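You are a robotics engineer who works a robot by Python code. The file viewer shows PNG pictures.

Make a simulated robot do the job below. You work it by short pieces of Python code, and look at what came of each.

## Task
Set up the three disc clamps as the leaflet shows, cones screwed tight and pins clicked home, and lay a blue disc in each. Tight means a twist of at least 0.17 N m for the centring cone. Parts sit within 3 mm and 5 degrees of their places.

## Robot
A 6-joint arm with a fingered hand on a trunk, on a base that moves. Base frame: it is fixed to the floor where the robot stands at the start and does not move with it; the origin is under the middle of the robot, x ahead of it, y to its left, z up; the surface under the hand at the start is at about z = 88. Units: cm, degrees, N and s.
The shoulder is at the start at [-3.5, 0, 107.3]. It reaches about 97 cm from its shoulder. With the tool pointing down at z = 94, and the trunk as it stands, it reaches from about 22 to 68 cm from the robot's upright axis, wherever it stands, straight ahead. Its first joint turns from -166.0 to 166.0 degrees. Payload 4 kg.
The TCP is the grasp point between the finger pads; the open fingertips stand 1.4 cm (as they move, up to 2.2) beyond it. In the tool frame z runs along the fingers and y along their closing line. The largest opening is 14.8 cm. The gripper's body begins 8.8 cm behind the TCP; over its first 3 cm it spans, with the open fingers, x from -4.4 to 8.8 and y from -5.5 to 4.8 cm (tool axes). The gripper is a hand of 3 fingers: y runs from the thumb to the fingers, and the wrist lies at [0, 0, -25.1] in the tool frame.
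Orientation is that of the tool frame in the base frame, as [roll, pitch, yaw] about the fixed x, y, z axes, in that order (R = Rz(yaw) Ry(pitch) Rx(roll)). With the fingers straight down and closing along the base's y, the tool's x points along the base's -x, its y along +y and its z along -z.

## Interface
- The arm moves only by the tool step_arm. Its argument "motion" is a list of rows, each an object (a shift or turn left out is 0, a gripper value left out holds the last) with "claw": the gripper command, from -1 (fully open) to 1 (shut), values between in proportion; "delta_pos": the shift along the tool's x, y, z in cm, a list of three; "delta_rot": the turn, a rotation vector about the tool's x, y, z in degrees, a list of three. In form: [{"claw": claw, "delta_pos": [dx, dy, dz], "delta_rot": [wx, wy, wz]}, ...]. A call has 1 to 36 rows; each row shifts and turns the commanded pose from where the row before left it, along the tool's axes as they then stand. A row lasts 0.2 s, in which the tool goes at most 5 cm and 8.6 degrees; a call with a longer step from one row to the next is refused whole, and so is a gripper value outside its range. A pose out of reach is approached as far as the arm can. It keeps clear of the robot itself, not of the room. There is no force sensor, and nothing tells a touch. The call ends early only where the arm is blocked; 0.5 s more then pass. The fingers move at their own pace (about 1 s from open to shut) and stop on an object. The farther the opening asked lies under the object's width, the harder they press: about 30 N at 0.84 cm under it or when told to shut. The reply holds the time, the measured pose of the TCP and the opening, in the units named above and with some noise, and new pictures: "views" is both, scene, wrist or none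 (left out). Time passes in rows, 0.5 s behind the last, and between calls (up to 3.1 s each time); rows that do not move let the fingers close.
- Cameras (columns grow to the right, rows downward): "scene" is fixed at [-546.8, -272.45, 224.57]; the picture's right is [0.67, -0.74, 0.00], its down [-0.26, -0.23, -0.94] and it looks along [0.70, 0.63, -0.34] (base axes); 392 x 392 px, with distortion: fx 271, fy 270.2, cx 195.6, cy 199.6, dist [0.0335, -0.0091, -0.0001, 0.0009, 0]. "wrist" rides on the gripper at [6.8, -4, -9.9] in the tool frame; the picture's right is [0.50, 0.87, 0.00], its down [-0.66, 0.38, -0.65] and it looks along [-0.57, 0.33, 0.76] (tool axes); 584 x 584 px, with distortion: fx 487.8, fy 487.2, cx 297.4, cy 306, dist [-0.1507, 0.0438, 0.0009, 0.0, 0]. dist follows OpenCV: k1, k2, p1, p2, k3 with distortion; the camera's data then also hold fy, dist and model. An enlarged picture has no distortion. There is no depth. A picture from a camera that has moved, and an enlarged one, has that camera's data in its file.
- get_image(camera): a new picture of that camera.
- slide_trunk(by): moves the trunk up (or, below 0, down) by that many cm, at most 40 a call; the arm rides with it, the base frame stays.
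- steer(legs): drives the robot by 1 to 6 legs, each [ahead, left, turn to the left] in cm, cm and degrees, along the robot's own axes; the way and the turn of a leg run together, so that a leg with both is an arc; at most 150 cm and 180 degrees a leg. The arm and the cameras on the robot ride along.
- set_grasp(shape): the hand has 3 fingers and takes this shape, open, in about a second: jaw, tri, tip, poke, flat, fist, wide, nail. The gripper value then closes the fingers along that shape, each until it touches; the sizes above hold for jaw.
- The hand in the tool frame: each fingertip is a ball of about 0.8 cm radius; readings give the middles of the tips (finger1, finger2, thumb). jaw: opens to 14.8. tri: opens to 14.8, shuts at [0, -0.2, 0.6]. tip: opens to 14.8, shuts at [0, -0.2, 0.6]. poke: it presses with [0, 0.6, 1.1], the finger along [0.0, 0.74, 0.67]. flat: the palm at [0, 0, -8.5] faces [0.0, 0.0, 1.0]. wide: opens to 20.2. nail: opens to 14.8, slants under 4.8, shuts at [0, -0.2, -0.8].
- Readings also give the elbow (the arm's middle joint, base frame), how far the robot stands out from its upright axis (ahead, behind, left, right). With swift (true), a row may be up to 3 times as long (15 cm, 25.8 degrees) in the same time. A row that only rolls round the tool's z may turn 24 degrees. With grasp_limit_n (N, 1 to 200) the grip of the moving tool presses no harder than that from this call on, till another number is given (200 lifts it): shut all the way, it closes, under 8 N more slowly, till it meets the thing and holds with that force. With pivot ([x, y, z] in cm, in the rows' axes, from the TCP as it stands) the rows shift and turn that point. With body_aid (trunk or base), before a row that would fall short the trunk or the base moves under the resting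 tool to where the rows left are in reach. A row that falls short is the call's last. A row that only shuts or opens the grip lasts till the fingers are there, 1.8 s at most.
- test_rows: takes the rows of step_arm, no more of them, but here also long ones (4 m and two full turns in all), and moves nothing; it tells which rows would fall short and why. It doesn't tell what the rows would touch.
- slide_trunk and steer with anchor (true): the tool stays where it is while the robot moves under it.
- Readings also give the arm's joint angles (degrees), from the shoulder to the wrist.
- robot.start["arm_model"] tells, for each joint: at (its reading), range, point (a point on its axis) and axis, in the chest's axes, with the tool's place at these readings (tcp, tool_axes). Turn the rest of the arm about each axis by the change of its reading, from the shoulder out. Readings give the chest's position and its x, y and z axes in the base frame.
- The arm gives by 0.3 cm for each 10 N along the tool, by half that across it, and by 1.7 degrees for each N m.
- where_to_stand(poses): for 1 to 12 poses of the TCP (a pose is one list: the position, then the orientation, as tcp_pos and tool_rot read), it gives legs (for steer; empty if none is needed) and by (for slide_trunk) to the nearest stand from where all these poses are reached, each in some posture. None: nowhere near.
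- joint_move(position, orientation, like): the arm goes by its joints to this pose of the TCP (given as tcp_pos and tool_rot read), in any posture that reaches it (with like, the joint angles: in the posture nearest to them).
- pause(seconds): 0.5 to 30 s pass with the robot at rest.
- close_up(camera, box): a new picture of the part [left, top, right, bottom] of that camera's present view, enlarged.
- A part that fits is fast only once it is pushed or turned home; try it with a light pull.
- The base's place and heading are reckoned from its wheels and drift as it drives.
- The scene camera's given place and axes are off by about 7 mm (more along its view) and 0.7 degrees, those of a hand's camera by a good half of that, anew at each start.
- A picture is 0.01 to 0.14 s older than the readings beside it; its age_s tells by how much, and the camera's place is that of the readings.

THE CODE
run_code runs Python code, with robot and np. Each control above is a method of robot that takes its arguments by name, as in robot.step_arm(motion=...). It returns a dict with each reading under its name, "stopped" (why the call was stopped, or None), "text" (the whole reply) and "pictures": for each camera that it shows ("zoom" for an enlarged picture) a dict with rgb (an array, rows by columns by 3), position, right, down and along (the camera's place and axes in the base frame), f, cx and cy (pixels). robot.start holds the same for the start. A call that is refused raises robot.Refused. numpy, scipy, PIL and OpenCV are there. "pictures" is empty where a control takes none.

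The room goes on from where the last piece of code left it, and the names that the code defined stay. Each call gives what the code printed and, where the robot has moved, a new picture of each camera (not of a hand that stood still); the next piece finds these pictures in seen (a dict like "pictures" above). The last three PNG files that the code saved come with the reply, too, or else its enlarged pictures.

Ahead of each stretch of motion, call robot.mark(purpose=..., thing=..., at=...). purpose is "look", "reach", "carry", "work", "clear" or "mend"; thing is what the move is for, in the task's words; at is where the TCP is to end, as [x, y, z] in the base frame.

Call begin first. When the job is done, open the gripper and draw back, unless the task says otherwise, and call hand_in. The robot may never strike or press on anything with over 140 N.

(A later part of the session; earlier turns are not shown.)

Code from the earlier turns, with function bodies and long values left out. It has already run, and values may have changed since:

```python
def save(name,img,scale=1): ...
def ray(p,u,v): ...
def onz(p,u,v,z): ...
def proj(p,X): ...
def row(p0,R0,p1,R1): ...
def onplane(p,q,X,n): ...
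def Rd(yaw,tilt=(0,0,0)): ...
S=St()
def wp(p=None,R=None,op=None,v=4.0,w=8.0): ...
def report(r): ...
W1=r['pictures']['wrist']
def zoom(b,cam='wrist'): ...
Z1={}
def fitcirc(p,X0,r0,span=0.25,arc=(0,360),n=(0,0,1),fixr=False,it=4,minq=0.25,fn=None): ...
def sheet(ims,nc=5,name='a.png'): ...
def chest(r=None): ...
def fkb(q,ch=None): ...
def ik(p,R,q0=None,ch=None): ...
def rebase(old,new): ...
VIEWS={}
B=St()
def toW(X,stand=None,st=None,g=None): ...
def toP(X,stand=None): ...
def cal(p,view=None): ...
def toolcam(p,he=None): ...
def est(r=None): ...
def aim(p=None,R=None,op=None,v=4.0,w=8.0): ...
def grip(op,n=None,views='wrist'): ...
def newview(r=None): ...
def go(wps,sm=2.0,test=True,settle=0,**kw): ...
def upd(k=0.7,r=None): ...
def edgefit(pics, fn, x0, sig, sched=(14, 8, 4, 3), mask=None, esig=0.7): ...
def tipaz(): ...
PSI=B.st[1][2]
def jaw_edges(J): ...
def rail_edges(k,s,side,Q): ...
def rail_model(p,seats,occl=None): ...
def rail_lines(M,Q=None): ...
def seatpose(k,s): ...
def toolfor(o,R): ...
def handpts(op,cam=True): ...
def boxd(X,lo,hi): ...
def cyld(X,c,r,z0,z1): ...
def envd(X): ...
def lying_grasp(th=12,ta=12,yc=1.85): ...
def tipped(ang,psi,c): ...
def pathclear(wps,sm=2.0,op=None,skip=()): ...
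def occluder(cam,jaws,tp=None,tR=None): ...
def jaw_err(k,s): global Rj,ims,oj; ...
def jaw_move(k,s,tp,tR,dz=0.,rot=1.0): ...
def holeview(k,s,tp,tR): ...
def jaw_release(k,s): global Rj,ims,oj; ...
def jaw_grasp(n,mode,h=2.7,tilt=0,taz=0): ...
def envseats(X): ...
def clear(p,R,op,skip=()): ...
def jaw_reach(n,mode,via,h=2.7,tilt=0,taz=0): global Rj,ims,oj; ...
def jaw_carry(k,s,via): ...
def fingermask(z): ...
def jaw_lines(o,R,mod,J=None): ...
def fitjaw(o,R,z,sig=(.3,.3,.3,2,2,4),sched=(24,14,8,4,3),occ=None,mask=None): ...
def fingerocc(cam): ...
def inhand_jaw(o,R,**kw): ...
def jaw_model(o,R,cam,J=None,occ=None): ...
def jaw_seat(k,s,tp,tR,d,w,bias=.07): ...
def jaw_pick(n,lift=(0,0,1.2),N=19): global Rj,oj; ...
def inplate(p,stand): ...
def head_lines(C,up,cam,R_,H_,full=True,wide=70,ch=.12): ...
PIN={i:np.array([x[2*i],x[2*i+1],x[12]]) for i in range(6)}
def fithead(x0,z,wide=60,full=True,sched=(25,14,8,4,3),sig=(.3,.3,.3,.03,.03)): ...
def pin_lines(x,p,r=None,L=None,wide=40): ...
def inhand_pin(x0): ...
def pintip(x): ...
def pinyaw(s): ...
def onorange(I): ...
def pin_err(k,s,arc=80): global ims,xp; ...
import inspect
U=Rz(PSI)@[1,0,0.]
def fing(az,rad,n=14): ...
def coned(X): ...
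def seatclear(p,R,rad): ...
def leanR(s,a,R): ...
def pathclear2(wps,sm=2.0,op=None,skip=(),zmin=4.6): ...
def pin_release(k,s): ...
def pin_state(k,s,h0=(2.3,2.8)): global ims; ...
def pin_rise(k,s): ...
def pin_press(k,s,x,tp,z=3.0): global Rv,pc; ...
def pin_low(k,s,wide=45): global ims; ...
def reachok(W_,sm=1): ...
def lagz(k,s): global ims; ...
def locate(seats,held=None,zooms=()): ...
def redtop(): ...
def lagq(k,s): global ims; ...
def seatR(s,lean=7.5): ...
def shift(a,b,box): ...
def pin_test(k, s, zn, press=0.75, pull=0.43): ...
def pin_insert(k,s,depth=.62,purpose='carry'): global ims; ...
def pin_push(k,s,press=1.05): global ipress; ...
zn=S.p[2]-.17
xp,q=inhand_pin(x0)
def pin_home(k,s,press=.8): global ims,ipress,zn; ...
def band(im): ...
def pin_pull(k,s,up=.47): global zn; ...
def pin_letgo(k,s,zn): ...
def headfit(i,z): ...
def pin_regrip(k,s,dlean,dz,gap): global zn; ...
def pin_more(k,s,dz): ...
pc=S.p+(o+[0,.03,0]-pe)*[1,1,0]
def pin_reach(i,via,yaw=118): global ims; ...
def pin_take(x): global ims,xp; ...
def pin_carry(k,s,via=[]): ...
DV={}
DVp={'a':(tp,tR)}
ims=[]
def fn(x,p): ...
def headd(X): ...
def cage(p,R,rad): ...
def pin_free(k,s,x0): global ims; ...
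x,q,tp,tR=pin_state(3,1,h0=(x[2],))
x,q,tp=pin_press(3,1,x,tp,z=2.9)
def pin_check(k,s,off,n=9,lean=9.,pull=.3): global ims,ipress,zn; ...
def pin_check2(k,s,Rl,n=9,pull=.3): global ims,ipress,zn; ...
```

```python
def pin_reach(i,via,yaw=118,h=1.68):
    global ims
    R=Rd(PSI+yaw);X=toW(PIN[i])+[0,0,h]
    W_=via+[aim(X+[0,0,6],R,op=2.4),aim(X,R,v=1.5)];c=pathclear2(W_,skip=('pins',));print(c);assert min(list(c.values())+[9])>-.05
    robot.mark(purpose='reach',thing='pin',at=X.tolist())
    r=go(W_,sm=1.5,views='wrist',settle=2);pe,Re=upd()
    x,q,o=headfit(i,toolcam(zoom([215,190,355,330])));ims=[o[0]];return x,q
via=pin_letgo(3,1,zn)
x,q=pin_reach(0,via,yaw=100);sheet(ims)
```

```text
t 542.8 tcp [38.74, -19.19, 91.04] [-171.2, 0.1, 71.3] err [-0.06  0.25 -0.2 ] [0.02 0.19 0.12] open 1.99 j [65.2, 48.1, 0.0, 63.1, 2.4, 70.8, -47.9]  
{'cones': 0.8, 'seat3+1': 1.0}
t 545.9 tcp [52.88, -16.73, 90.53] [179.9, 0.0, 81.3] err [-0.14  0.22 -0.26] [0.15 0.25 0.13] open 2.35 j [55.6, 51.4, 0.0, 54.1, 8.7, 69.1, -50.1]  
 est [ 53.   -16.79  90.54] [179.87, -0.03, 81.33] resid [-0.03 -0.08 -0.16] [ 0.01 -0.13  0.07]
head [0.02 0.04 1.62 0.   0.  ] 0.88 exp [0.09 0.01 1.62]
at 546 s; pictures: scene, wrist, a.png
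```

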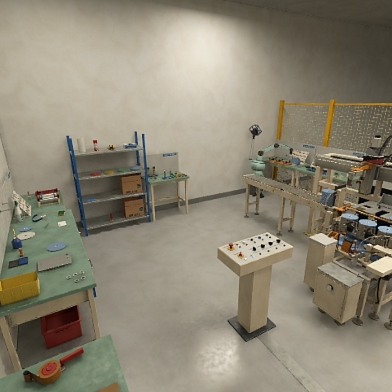

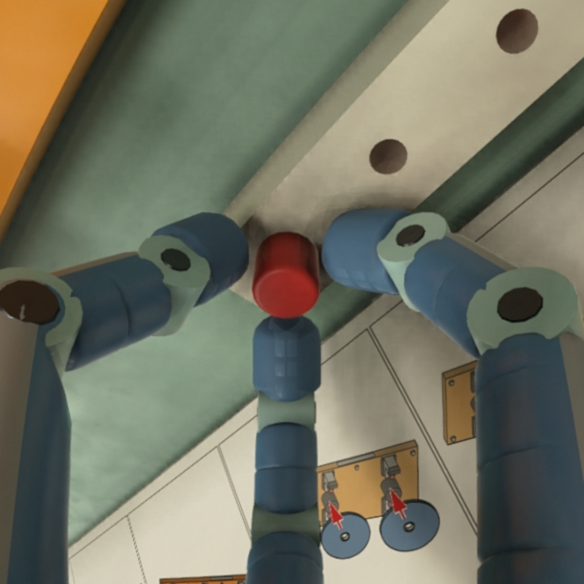

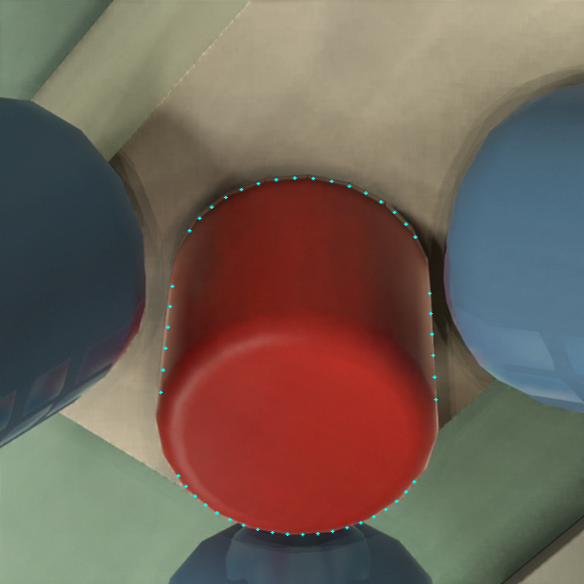

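```python
def pin_take(x,h=1.68):
    global ims,xp
    z=toolcam(zoom([215,190,355,330]));x,q,o_=fithead(x,z,sig=(.1,.1,.01,.003,.003));print('now',x.round(2),round(q,2))
    tgt=np.array([-.07,.03,h]);dt=x[:3]-tgt;print('shift',dt.round(2));assert np.linalg.norm(dt)<.45;dt*=.7
    p1=S.p+S.R@dt;rw=row(S.p,S.R,p1,S.R);rw['claw']=S.claw
    r=robot.step_arm(motion=[rw,dict(claw=1.0)],grasp_limit_n=7,views='none');S.p=p1;S.claw=1.0;report(r)
    r=grip(None,10,views='none');assert .9<r['opening']<1.7
    robot.mark(purpose='carry',thing='pin',at=(S.p+S.Ep+[0,0,3.4]).tolist())
    r=go([wp(S.p+[0,0,3.4],v=1.5)],sm=1,views='wrist');print(r['fingertips']);ims=[];xp,q=inhand_pin(np.r_[tgt,0,0]);print(xp.round(3),round(q,2));assert q>.55 and np.abs(xp[3:]).max()<.08
    xp[3:]*=.5;return ims[0]
i0=pin_take(x)
d,tp,tR,Hw=pin_carry(3,-1,via=[aim(toW([2,-17,12.]),Rd(PSI+55),v=3)]);sheet([i0]+ims,2)
DV['d']=dict(S.last['pictures']['wrist']);DVp['d']=(tp,tR)
```

```text
now [0.02 0.04 1.62 0.   0.  ] 0.88
shift [ 0.09  0.01 -0.06]
t 547.0 tcp [53.04, -16.69, 90.68] [179.9, 0.0, 81.3] err [ 0.    0.2  -0.15] [0.15 0.25 0.13] open 1.41 j [55.6, 51.2, 0.0, 54.4, 8.7, 69.0, -50.2]  
t 547.4 tcp [53.04, -16.68, 90.68] [179.9, 0.0, 81.3] err [ 0.    0.21 -0.15] [0.15 0.25 0.13] open 1.45 j [55.6, 51.2, 0.0, 54.4, 8.7, 69.0, -50.2]  
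 tips [[1.32, 0.8, 0.53], [-1.22, 0.64, 0.56], [0.01, -1.4, 0.5]]
t 548.7 tcp [53.07, -16.6, 94.07] [179.8, 0.0, 81.3] err [ 0.03  0.29 -0.16] [0.14 0.15 0.13] open 1.45 j [55.9, 49.4, 0.0, 52.2, 8.5, 73.0, -49.8]  
[[1.32, 0.8, 0.53], [-1.19, 0.67, 0.56], [0.01, -1.4, 0.5]]
[-0.004  0.125  1.641 -0.015  0.009] 0.88
{'pins': 2.3, 'cones': 0.5, 'seat3-1': 1.1}
t 552.1 tcp [27.64, -15.46, 93.96] [-179.9, 0.1, 11.2] err [-0.09  0.13 -0.2 ] [0.25 0.43 0.05] open 1.45 j [77.6, 32.8, 0.0, 89.8, 11.4, 56.0, -5.6]  
 est [ 27.65 -15.47  93.98] [-179.85, 0.08, 11.21] resid [-0.07 -0.06  0.02] [ 0.14  0.11 -0.04]
 locate [-0.01 -0.05 -0.  ] 0.96 [([-0.01, -0.05, -0.0], 0.96), ([0.04, 0.12, -0.04], 0.94), ([-0.0, -0.04, 0.02], 0.96)]
 pin [-0.012  0.121  1.637 -0.014  0.01 ] 0.88 hole-seat [ 0.02 -0.04  1.2 ] 1.0 d [ 0.081  0.125 -0.625] axis [-0.01  -0.015  1.   ]
at 552 s; pictures: scene, wrist, a.png
```

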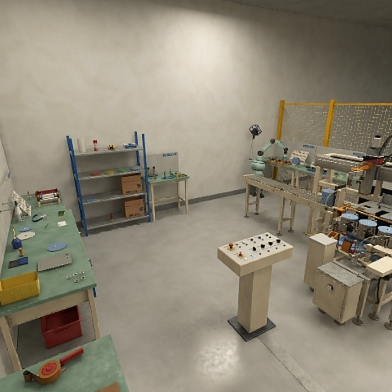

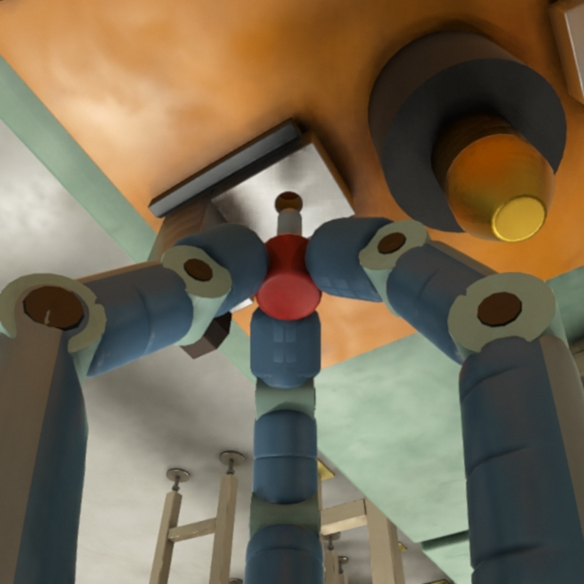

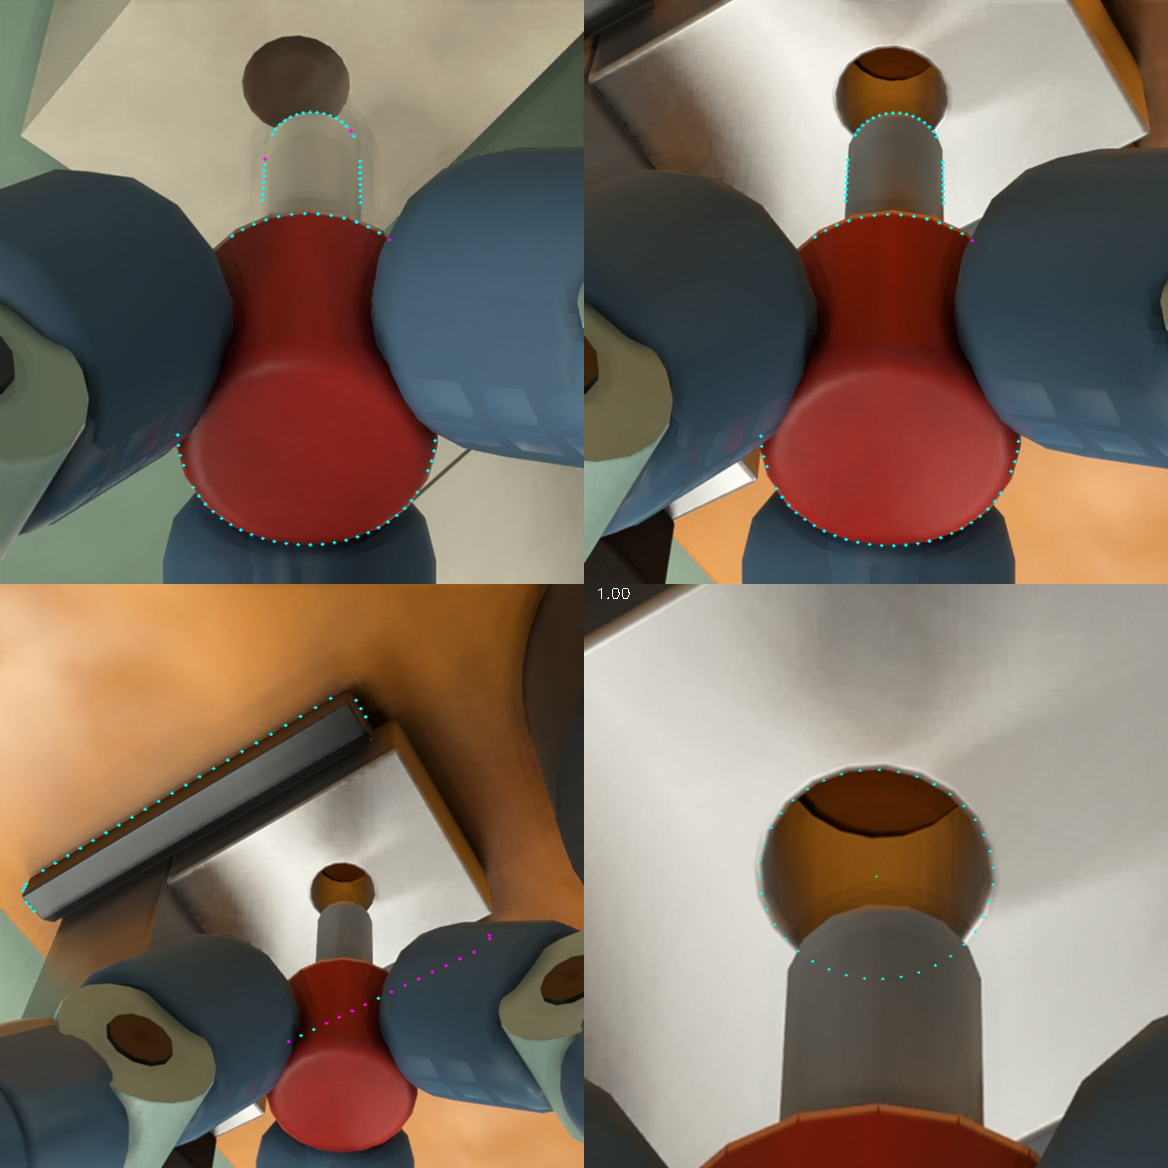

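```python
ok=pin_insert(3,-1,depth=.55);keep=ims[-1:];print(ok);assert ok
r=go([wp(S.p-[0,0,.6],v=.6)],sm=1,views='wrist');x,q,tp=pin_free(3,-1,[0,0,2.45,0,0]);keep+=ims;assert x[2]<2.7
o,R=seatpose(3,-1);robot.mark(purpose='work',thing='pin (let go, then press home)',at=(S.p+S.Ep+[0,0,1.9]).tolist())
r=grip(2.2,views='none');print(r['opening'])
r=go([wp(S.p+[0,0,.2]-.08*U,v=.3),wp(S.p+[0,0,x[2]+3.45-(tp-o)[2]],v=1.3)],sm=1,views='wrist');pe,Re=upd()
x,q,tp,tR=pin_state(3,-1,h0=(x[2],2.0));print((tp-o).round(2));sheet(keep+ims)
```

```text
locate [ 0.04  0.12 -0.04] 0.95 [([-0.01, -0.05, 0.01], 0.94), ([0.04, 0.12, -0.04], 0.95), ([0.0, -0.04, 0.03], 0.94)]
 pin [-0.012  0.121  1.637 -0.015  0.01 ] 0.87 hole-seat [ 0.02 -0.23  1.2 ] 1.0 d [ 0.093  0.134 -0.591] axis [-0.01  -0.016  1.   ]
t 552.9 tcp [27.69, -15.27, 93.68] [179.2, 0.5, 11.3] err [-0.15  0.15 -0.16] [0.05 0.15 0.15] open 1.45 j [77.1, 32.1, 0.0, 91.5, 11.1, 53.9, -5.1]  
 locate [-0.01  0.01 -0.05] 0.97 [([0.0, 0.01, -0.03], 0.96), ([-0.01, 0.01, -0.05], 0.97), ([0.01, 0.02, -0.0], 0.96)]
 pin [-0.01   0.12   1.636 -0.015  0.01 ] 0.83 hole-seat [ 0.02 -0.04  1.2 ] 1.0 d [-0.05  -0.083 -0.258] axis [-0.007  0.003  1.   ]
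t 553.9 tcp [27.72, -15.29, 92.91] [179.2, 0.5, 11.3] err [-0.08  0.2  -0.12] [0.05 0.15 0.15] open 1.45 j [77.1, 32.9, 0.0, 91.6, 11.2, 53.0, -5.2]  
in hand [-0.001  0.121  1.587  0.018 -0.008] 0.79 moved [ 0.01  0.   -0.05  0.03 -0.02]
True
t 554.5 tcp [27.68, -15.43, 92.35] [179.1, 0.5, 11.3] err [-0.12  0.06 -0.08] [-0.05  0.13  0.15] open 1.45 j [77.0, 33.3, 0.0, 91.9, 11.3, 52.3, -5.3]  
 locate [ 0.    0.01 -0.02] 0.98 [([0.0, 0.01, -0.02], 0.98), ([-0.0, 0.01, -0.04], 0.98), ([0.02, 0.02, 0.01], 0.98)]
[([-0.07, -0.01, 2.51, -0.02, -0.02], 0.88), ([0.17, -0.12, 2.19, 0.0, -0.01], 0.47), ([-0.07, -0.0, 2.51, -0.02, -0.02], 0.86)]
tcp [-0.04  0.16  4.17]
t 555.6 tcp [27.65, -15.3, 92.28] [179.1, 0.4, 11.3] err [-0.15  0.19 -0.15] [-0.03  0.03  0.15] open 2.04 j [77.1, 33.3, 0.0, 92.0, 11.5, 52.2, -5.5]  
 tips [[1.43, 0.84, 0.55], [-1.51, 0.9, 0.61], [0.06, -1.69, 0.56]]
2.04
t 556.7 tcp [27.59, -15.33, 94.12] [179.2, 0.5, 11.3] err [-0.21  0.16 -0.1 ] [0.05 0.15 0.15] open 2.22 j [77.4, 31.9, 0.0, 91.2, 11.0, 54.4, -5.2]  
 est [ 27.68 -15.34  94.12] [179.22, 0.5, 11.26] resid [-0.06  0.01  0.09] [-0.14 -0.19  0.01]
 locate [-0.02  0.05 -0.04] 0.99 [([-0.03, 0.04, -0.1], 0.97), ([-0.04, 0.04, -0.12], 0.97), ([-0.02, 0.05, -0.04], 0.99)]
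   [-0.11  0.07  2.52] 0.65 [126.  50.  44.]
   [-0.06  0.09  2.58] 0.77 [126.  49.  43.]
[-0.09  0.23  5.89]
at 557 s; pictures: scene, wrist, a.png
```

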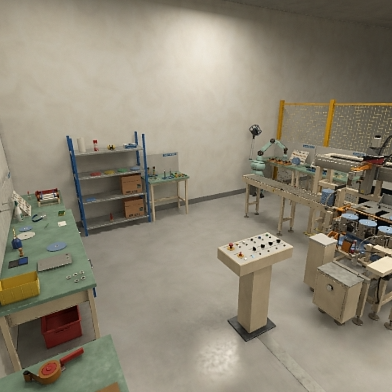

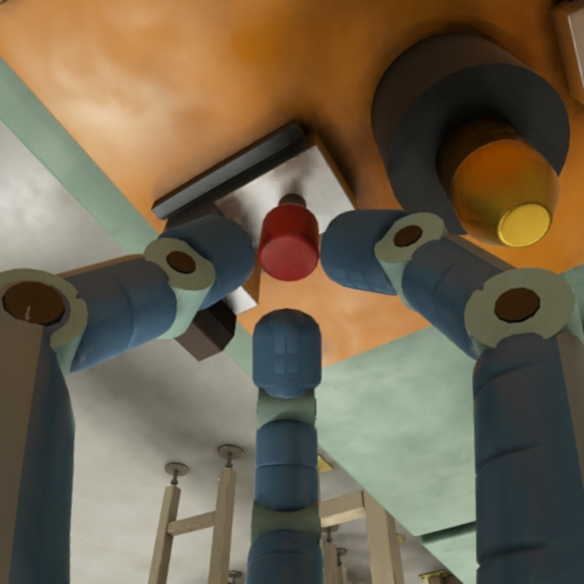

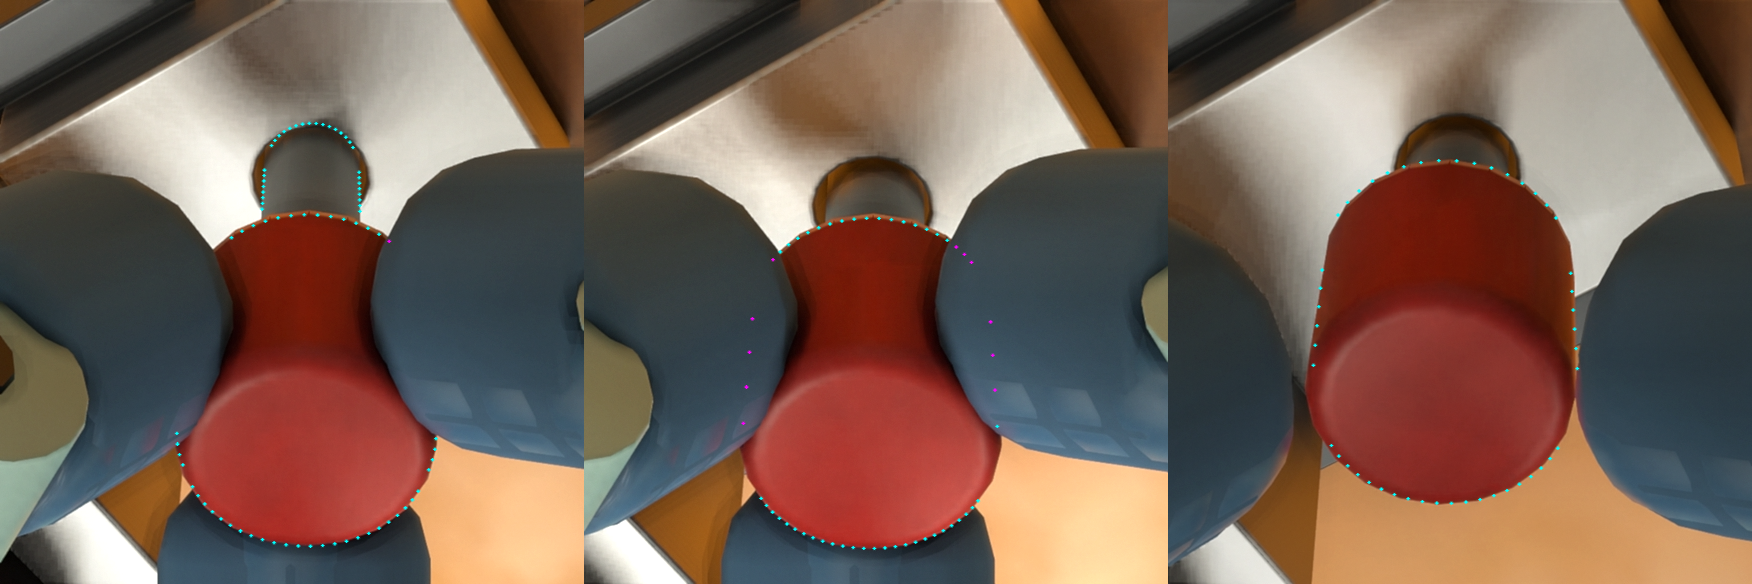

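```python
x,q,tp=pin_press(3,-1,x,tp,z=2.9);save('b.png',ims[-1]);assert x[2]<1.36
g=pin_check2(3,-1,leanR(-1,9,aim(None,Rd(pinyaw(-1)))['R']),pull=.32)
```

```text
t 558.0 tcp [27.79, -15.43, 94.2] [179.2, 0.5, 11.3] err [-0.07  0.23 -0.02] [0.05 0.15 0.15] open 0.25 j [77.3, 32.1, 0.0, 90.7, 11.0, 54.8, -5.0]  
t 559.8 tcp [27.67, -15.4, 92.28] [179.1, 0.5, 11.3] err [-0.19  0.26  1.05] [-0.05  0.13  0.15] open 0.42 j [76.9, 33.8, 0.0, 91.5, 11.3, 52.2, -5.3]  
[[0.96, 0.57, 0.61], [-0.93, 0.58, 0.54], [0.02, -0.64, 0.41]] give [0.04 0.1  1.08] z 4.0
 locate [-0.05  0.01 -0.07] 1.0 [([-0.05, 0.01, -0.07], 1.0), ([-0.06, 0.01, -0.09], 1.0), ([-0.03, 0.02, -0.04], 1.0)]
head bottom [-0.01  0.01  1.17] 0.92
tcp [-0.01  0.11  3.93]
t 561.0 tcp [27.74, -15.51, 92.97] [175.2, -7.9, 11.4] err [-0.12  0.15  0.04] [-0.09  0.14 -0.1 ] open 1.77 j [81.0, 31.8, 0.0, 95.5, 23.7, 49.2, -17.4]  
[[1.44, 0.8, 0.63], [-1.43, 0.94, 0.59], [-0.02, -1.68, 0.56]]
 locate [ 0.04  0.   -0.08] 0.99 [([0.04, 0.0, -0.08], 0.99), ([0.04, -0.0, -0.09], 0.98), ([0.05, 0.01, -0.07], 0.99)]
head bottom [-0.01  0.01  1.2 ] 0.88
[ 0.04 -0.02  4.68]
t 562.1 tcp [27.71, -15.44, 90.96] [175.2, -7.9, 11.5] err [-0.09  0.2  -0.17] [-0.09  0.14  0.  ] open 1.78 j [80.7, 33.3, 0.0, 96.4, 24.5, 47.0, -18.4]  
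[[1.44, 0.8, 0.63], [-1.43, 0.94, 0.59], [-0.02, -1.68, 0.56]] give -0.04 z 2.78
t 563.1 tcp [27.7, -15.5, 90.97] [175.5, -8.0, 11.5] err [-0.1   0.14 -0.16] [0.22 0.1  0.04] open 1.39 j [80.6, 33.3, 0.0, 96.4, 24.5, 46.9, -18.4]  
 tips [[1.25, 0.77, 0.53], [-1.23, 0.75, 0.51], [-0.04, -1.33, 0.59]]
give -0.03 (324, [111, 105, 97, 83, 70, 58, 48, 60])
t 564.0 tcp [27.77, -15.56, 90.97] [175.5, -8.0, 11.5] err [-0.03  0.08 -0.45] [0.22 0.1  0.04] open 1.33 j [80.6, 33.1, 0.0, 96.4, 24.4, 47.0, -18.2]  
give -0.21 z 2.89 jaw (array([0, 0]), 0.99) head (array([-1, -1]), 0.96) (323, [104, 99, 91, 79, 66, 54, 45, 56])
at 564 s; pictures: scene, wrist, b.png, a.png
```

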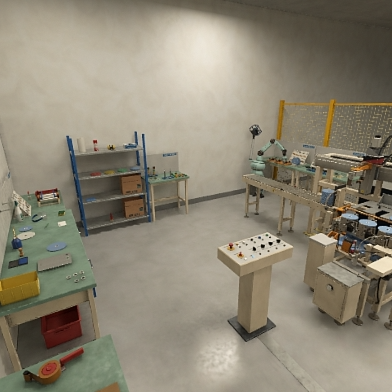

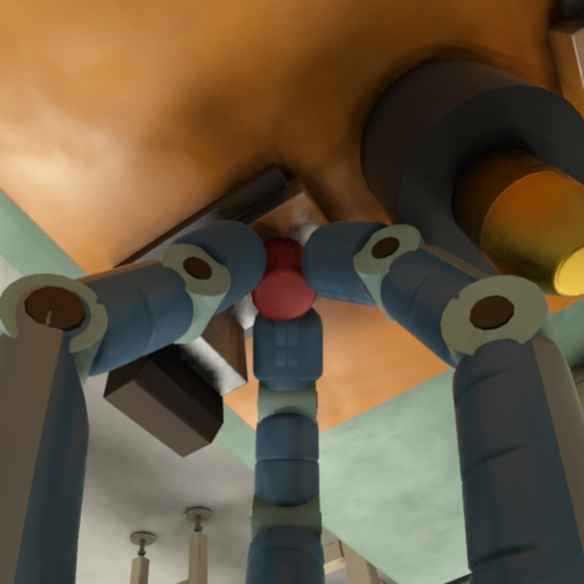

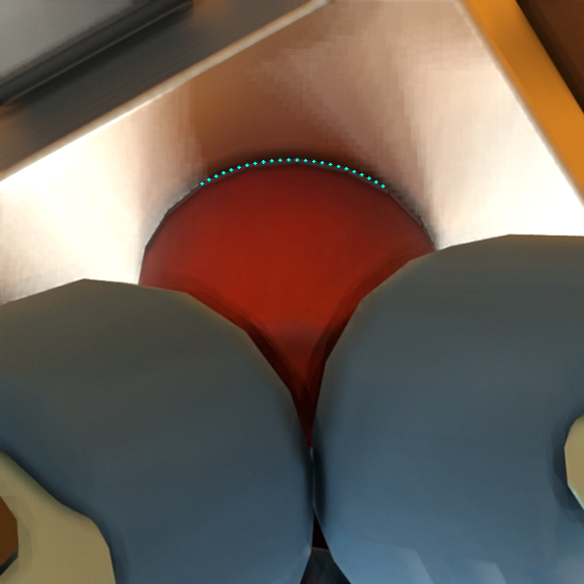

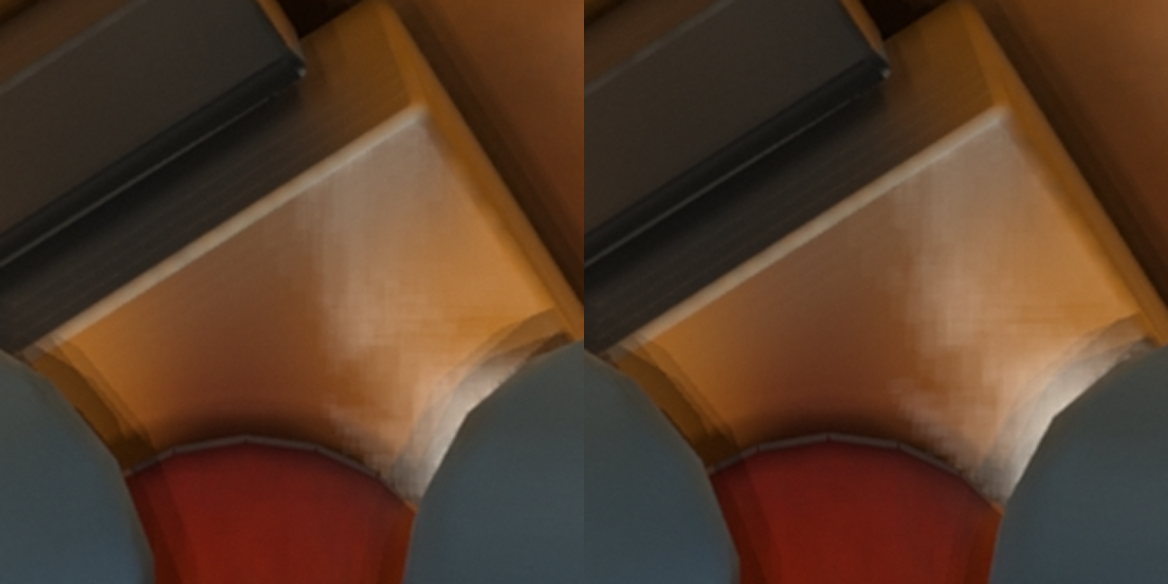

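```python
via=pin_letgo(3,-1,zn)
print(list(VIEWS.keys()))
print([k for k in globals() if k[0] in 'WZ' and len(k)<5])
print(Z1.keys(), B.st)
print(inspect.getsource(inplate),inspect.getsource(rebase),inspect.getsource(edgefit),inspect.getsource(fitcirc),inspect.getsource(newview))
sheet([W1['rgb'],Z1['rack']['rgb']])
```

```text
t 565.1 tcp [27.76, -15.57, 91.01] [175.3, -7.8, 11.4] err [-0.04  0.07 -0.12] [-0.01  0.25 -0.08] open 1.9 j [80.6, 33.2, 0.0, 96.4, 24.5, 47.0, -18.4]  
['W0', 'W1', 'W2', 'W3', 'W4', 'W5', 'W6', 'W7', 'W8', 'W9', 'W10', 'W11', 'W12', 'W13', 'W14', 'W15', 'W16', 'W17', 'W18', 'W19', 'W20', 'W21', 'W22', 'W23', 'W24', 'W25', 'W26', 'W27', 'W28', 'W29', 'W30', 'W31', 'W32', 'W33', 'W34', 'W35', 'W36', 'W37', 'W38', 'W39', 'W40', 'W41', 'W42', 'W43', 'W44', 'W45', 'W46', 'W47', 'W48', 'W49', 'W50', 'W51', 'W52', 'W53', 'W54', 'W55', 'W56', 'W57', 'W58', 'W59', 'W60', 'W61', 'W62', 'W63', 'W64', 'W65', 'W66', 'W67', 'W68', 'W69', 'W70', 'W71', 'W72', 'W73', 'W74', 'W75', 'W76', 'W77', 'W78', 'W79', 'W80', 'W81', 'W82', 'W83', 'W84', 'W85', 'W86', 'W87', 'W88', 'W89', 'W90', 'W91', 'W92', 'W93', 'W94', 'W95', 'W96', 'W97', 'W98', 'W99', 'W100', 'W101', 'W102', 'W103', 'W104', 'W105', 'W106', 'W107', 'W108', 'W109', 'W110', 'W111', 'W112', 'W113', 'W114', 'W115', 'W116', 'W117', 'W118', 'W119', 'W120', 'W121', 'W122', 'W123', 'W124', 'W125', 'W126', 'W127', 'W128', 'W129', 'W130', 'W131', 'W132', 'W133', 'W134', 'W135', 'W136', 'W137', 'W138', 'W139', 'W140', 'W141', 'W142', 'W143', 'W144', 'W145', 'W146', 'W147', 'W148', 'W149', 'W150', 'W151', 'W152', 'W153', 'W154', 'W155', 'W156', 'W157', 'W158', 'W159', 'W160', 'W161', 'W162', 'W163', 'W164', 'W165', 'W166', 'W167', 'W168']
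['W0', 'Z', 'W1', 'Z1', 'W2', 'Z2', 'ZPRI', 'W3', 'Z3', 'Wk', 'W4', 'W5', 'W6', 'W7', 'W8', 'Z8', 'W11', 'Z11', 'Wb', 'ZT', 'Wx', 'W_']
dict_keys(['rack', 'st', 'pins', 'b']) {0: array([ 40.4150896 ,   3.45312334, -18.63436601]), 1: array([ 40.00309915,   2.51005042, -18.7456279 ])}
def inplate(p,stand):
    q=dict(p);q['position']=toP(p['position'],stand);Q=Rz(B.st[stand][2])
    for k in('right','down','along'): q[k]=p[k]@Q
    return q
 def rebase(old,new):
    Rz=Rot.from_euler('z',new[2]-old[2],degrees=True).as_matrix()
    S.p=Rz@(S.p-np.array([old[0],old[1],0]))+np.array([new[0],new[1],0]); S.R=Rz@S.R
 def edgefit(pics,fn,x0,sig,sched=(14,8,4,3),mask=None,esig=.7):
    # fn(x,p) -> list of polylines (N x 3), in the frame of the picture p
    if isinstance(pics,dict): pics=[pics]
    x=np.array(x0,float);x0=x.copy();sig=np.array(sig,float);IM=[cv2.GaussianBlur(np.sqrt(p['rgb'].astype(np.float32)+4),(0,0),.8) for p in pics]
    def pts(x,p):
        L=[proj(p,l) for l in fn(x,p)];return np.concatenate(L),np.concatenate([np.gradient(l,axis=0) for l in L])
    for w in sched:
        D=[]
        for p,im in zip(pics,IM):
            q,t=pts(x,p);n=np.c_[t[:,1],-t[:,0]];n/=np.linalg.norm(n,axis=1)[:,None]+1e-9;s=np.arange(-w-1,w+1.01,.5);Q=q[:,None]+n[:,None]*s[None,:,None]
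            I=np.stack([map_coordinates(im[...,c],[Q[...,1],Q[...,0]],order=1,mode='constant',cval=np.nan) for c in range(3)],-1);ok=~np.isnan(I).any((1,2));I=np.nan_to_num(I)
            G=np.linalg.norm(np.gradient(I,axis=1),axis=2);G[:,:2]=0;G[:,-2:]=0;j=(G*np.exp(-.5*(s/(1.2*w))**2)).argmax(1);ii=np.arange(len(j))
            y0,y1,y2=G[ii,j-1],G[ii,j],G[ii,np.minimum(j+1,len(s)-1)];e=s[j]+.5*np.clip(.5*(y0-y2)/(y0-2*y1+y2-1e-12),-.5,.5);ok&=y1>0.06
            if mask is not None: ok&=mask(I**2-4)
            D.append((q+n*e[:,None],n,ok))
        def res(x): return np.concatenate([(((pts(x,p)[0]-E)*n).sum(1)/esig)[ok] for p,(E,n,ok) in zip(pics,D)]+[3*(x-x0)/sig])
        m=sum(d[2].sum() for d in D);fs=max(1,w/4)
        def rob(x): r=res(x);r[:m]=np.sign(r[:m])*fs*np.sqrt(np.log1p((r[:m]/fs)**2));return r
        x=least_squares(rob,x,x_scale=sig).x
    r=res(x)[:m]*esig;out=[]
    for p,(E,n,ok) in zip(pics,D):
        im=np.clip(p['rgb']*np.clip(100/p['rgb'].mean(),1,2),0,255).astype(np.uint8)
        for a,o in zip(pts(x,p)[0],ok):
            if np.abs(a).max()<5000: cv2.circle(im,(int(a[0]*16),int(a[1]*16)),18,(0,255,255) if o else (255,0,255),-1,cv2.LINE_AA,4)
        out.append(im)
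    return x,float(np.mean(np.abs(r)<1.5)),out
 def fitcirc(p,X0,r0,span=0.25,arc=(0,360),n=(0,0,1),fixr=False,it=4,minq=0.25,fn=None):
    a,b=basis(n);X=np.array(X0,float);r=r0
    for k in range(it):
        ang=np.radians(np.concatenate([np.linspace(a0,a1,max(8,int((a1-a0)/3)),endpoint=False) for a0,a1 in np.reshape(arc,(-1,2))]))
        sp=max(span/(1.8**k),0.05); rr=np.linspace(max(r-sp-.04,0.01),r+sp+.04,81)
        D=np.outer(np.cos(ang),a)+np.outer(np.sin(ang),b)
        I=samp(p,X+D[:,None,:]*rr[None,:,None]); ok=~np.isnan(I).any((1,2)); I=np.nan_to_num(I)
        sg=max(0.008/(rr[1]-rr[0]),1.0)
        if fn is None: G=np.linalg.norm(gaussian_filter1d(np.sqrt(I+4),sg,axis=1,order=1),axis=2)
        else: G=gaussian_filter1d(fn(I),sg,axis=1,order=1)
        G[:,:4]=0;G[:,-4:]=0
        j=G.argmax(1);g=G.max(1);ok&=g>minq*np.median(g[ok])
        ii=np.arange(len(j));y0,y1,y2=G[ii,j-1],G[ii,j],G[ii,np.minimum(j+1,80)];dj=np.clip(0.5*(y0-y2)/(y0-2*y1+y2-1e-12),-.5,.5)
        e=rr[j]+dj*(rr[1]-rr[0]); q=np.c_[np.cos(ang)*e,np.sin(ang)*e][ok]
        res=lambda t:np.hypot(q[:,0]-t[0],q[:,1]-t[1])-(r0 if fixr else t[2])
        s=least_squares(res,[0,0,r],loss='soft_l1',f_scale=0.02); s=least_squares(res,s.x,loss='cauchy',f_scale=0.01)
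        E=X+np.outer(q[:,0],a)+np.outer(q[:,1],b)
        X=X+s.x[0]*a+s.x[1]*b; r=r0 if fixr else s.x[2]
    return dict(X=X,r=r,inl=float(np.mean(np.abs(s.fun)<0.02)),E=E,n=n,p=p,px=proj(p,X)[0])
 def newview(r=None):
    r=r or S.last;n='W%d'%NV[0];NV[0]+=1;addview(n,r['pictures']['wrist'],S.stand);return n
at 565 s; pictures: scene, wrist, a.png
```

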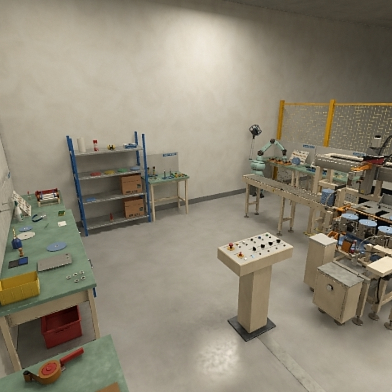

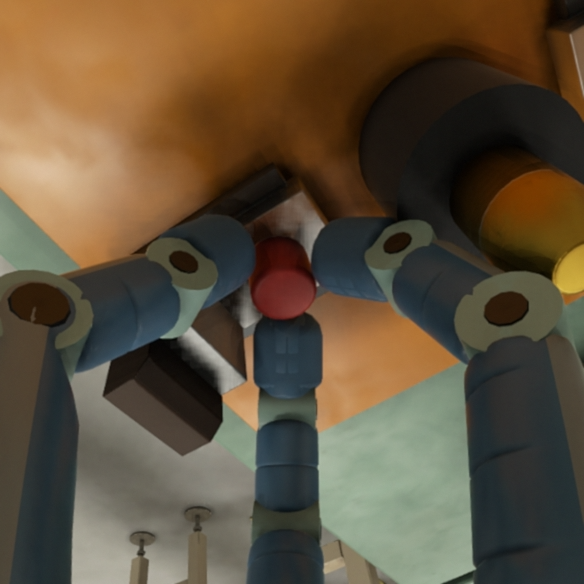

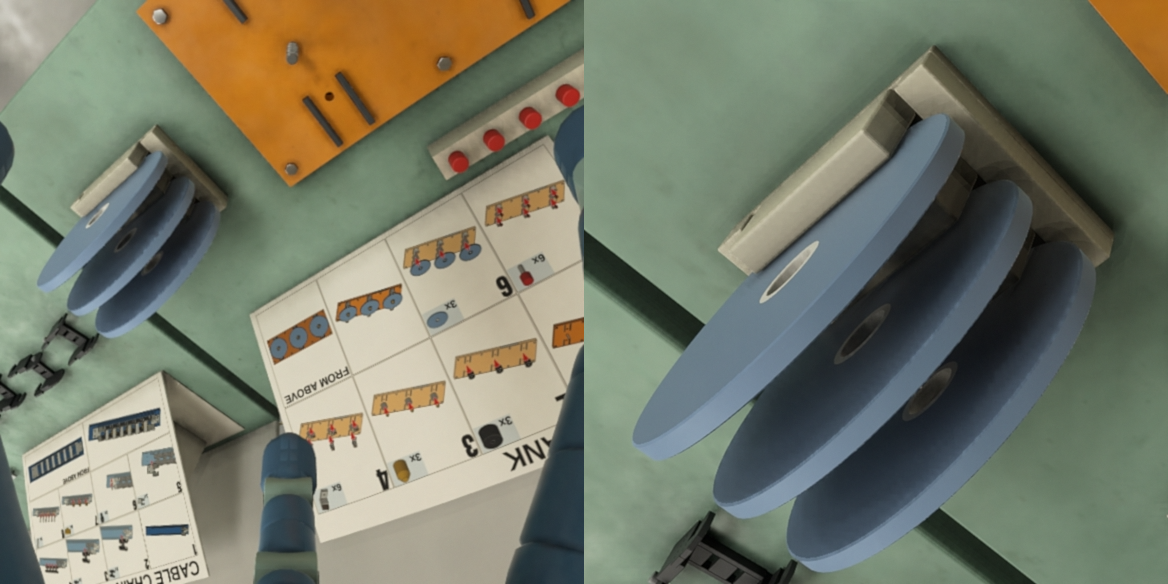

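```python
def posecam(p,tp,tR):
    q=toolcam(p);q['position']=tp+tR@q['position']
    for k in('right','down','along'): q[k]=tR@q[k]
    return q
PZ=inplate(cal(Z1['rack'],'W1'),0)
PA=inplate(posecam(DV['a_z'][0],*DVp['a']),1);PC=inplate(posecam(DV['c_z'][0],*DVp['c']),1)
print(PZ['position'],PA['position'],PC['position'])
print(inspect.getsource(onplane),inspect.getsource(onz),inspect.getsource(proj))
for px in[(349,46),(528,237),(137,250)]: print(onz(PZ,px,0.5))
sheet([np.clip((p['rgb']/255.)**.6*255,0,255).astype(np.uint8) for p in(PZ,PA,PC)])
```

```text
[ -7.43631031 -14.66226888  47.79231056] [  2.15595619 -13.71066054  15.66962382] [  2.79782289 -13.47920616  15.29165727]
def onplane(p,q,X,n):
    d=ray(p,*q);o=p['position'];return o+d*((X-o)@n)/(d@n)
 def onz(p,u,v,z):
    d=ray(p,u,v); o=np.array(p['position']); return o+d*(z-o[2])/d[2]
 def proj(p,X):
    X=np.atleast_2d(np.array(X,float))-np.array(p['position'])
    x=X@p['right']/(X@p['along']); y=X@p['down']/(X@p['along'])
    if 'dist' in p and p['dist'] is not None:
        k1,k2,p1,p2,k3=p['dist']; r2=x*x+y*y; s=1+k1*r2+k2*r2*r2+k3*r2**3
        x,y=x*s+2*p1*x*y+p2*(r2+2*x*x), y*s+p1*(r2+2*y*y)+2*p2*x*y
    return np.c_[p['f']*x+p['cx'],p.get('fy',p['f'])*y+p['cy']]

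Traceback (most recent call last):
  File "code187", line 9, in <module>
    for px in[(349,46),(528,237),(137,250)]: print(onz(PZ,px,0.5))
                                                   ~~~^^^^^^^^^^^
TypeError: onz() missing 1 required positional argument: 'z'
at 565 s; pictures: none, as the robot has not moved
```

```python
for px in[(349,46),(528,237),(137,250)]: print(onz(PZ,*px,0.5))
for px in[(206,272),(278,333),(346,391)]: print(onz(PZ,*px,8.0),onz(PZ,*px,9.0))
sheet([np.clip((p['rgb']/255.)**.6*255,0,255).astype(np.uint8) for p in(PZ,PA,PC)])
```

```text
[ -2.75363614 -35.99670783   0.5       ]
[  7.90134582 -36.13554159   0.5       ]
[ -2.47697288 -50.63796479   0.5       ]
[ -1.05842545 -43.63453375   8.        ] [ -1.21870478 -42.90644673   9.        ]
[  2.4496423  -43.64432496   8.        ] [  2.20120353 -42.91599188   9.        ]
[  6.0455247  -43.66961816   8.        ] [  5.70671967 -42.94064945   9.        ]
at 565 s; pictures: a.png
```

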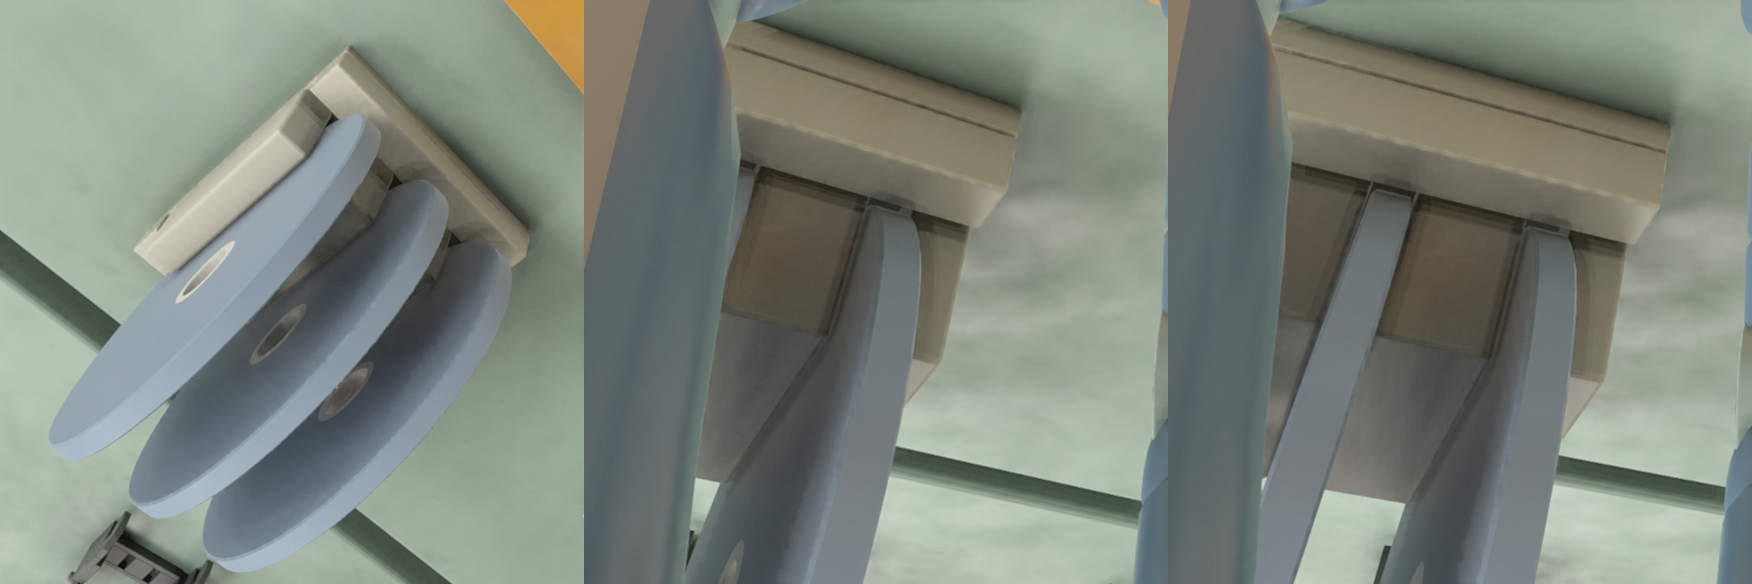

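```python
def discframe(x,i):
    # x: u1,u2,u3, v,z, R,T, yaw, t1,t2,t3, rhub
    ya,t=np.radians(x[7]),np.radians(x[8+i]);n=np.array([np.cos(ya)*np.cos(t),np.sin(ya)*np.cos(t),-np.sin(t)]);a=np.array([-np.sin(ya),np.cos(ya),0]);b=np.cross(n,a)
    return np.array([x[i],x[3]+(x[i]-x[1])*np.tan(ya),x[4]]),n,a,b
def arc(c,a,b,r,a0,a1,n=24): t=np.radians(np.linspace(a0,a1,n));return c+r*(np.outer(np.cos(t),a)+np.outer(np.sin(t),b))
def dlines(x,p):
    L=[]
    for i in range(3):
        c,n,a,b=discframe(x,i);R_,T=x[5],x[6]
        if p is PZ:
            L+=[arc(c-n*T/2,a,b,R_,-15,215 if i==0 else 165,50),arc(c+n*T/2,a,b,R_,0,115,30),arc(c-n*T/2,a,b,x[11],0 if i<2 else 110,350 if i<2 else 300,24)]
        elif i==2 or (i==1 and p is PC): L+=[arc(c-n*T/2,a,b,R_,-40,-5,14),arc(c+n*T/2,a,b,R_,-40,-5,14)]
    return L
x0=np.array([-.5,3,6.55,-43.6,8.0,8.7,1.0,0,0,0,0,1.5])
x,q,o=edgefit([PZ,PA,PC],dlines,x0,[1,1,1,1,1,.5,.3,2,2,2,2,.3],sched=(1,));sheet(o)
print(x.round(2),q)
```

```text
[ -0.52   3.01   6.56 -43.63   7.97   8.69   1.01  -0.02   0.05  -0.04  -0.01   1.5 ] 0.9673202614379085
at 565 s; pictures: a.png
```

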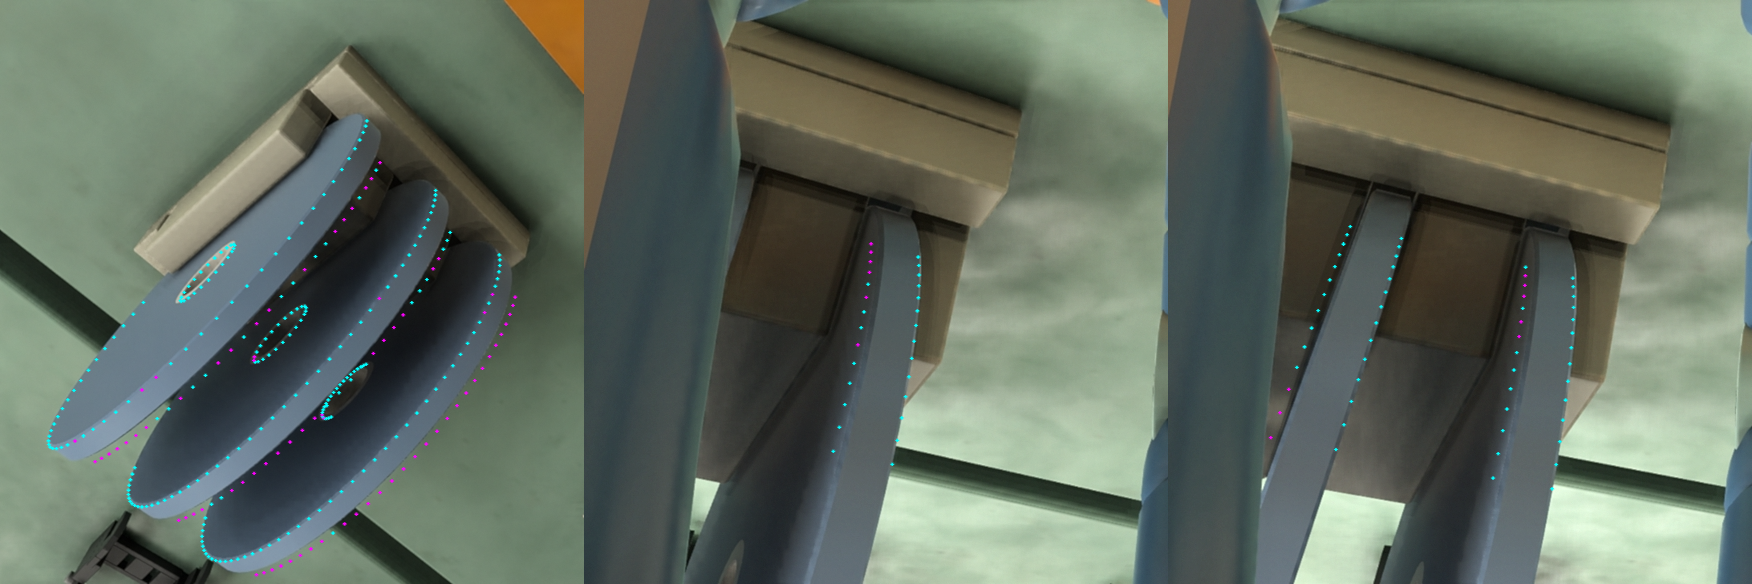

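```python
x0=np.array([-.6,2.95,6.5,-43.6,8.0,8.7,.8,0,0,0,0,1.5])
xd,q,o=edgefit([PZ,PA,PC],dlines,x0,[1,1,1,1,1,.5,.3,2,2,2,2,.3],sched=(8,6,4,3,2));sheet(o)
print(xd.round(2),q)
c,n,a,b=discframe(xd,0);fc=fitcirc(PZ,c-n*xd[6]/2,1.22,span=.12,n=n);print(fc['r'],fc['inl'],fc['X']-(c-n*xd[6]/2))
# rack corners
for px,zz in[((349,46),.0),((528,237),.0)]: print(onz(PZ,*px,zz))
for px in[(1376-1168,340),(1489-1168,358),(1407-1168,502)]: print(onplane(PC,px,np.array([4.7,0,0]),np.array([1.,0,0])), ray(PC,*px))
```

```text
[ -0.53   3.09   6.7  -44.21   7.25   8.68   0.91  -0.14  -0.04  -0.05   0.08   1.66] 0.9137055837563451
1.2151708666821417 0.3220338983050847 [-0.00013677 -0.05429324  0.00734618]
[ -2.70412836 -36.22226711   0.        ]
[  8.06350385 -36.3625687    0.        ]
[  4.7        -64.9026944   -8.39312166] [ 0.03357907 -0.90777712 -0.41810661]
[  4.7        -28.41935706   8.34544179] [ 0.11468969 -0.90080005 -0.41881446]
[  4.7        -33.69740866   8.23917049] [ 0.08848469 -0.94050201 -0.32806467]
at 565 s; pictures: a.png
```

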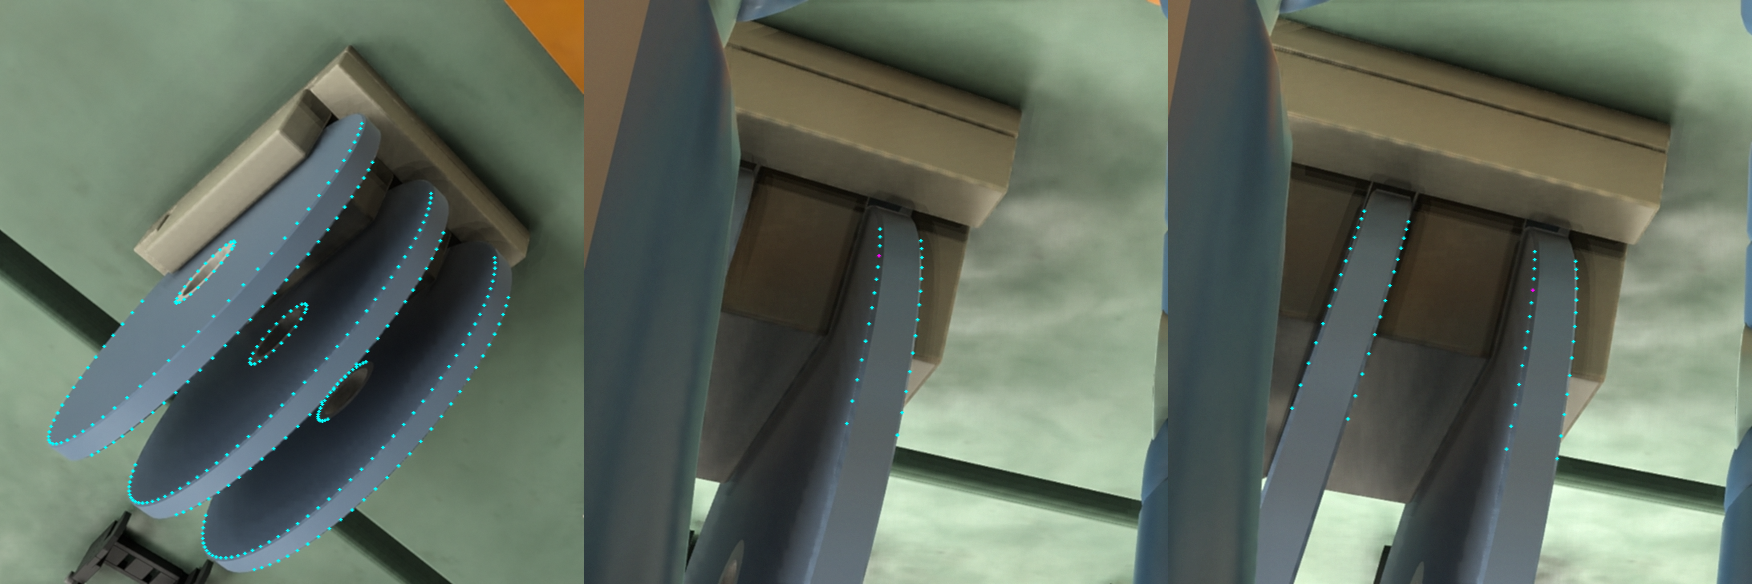

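```python
r=robot.get_image(camera='wrist');pw=cal(r['pictures']['wrist'])
zz=zoom([90,440,234,584])
pd=posecam(DV['d'],*DVp['d'])
for px in[(178,470),(232,458),(337,537),(92,414)]: print(px,toP(onz(pd,*px,0.)).round(1))
sc=zoom([235,115,325,205],'scene');sc2=zoom([225,125,290,190],'scene')
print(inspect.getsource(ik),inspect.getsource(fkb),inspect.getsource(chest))
print(S.last['robot x, y, heading'],S.last['stands out'],S.last['chest position'],S.last['trunk travel left (down, up)'])
sheet([sc['rgb'],sc2['rgb'],zz['rgb']])
```

```text
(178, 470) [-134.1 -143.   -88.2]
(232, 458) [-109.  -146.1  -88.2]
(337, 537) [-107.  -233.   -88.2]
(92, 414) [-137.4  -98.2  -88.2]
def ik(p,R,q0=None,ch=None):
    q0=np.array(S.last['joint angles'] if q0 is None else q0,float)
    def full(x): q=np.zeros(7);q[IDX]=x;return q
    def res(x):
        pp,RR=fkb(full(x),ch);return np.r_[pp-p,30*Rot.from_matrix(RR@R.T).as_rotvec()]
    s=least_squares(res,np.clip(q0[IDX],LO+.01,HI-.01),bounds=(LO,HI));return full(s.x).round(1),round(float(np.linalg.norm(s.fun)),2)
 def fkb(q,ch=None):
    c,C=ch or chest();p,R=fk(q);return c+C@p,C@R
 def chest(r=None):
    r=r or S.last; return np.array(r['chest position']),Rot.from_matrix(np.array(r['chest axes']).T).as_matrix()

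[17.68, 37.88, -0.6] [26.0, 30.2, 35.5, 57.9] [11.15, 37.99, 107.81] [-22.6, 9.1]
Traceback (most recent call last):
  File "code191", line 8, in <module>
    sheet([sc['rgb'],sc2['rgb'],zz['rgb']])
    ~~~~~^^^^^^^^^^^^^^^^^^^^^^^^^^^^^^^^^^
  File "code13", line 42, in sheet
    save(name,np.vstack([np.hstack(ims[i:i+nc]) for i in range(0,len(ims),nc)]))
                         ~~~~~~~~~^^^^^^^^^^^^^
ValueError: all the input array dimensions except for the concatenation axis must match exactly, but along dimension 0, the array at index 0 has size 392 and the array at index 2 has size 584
at 565 s; pictures: 1243_zoom.png, 1244_zoom.png, 1245_zoom.png
```

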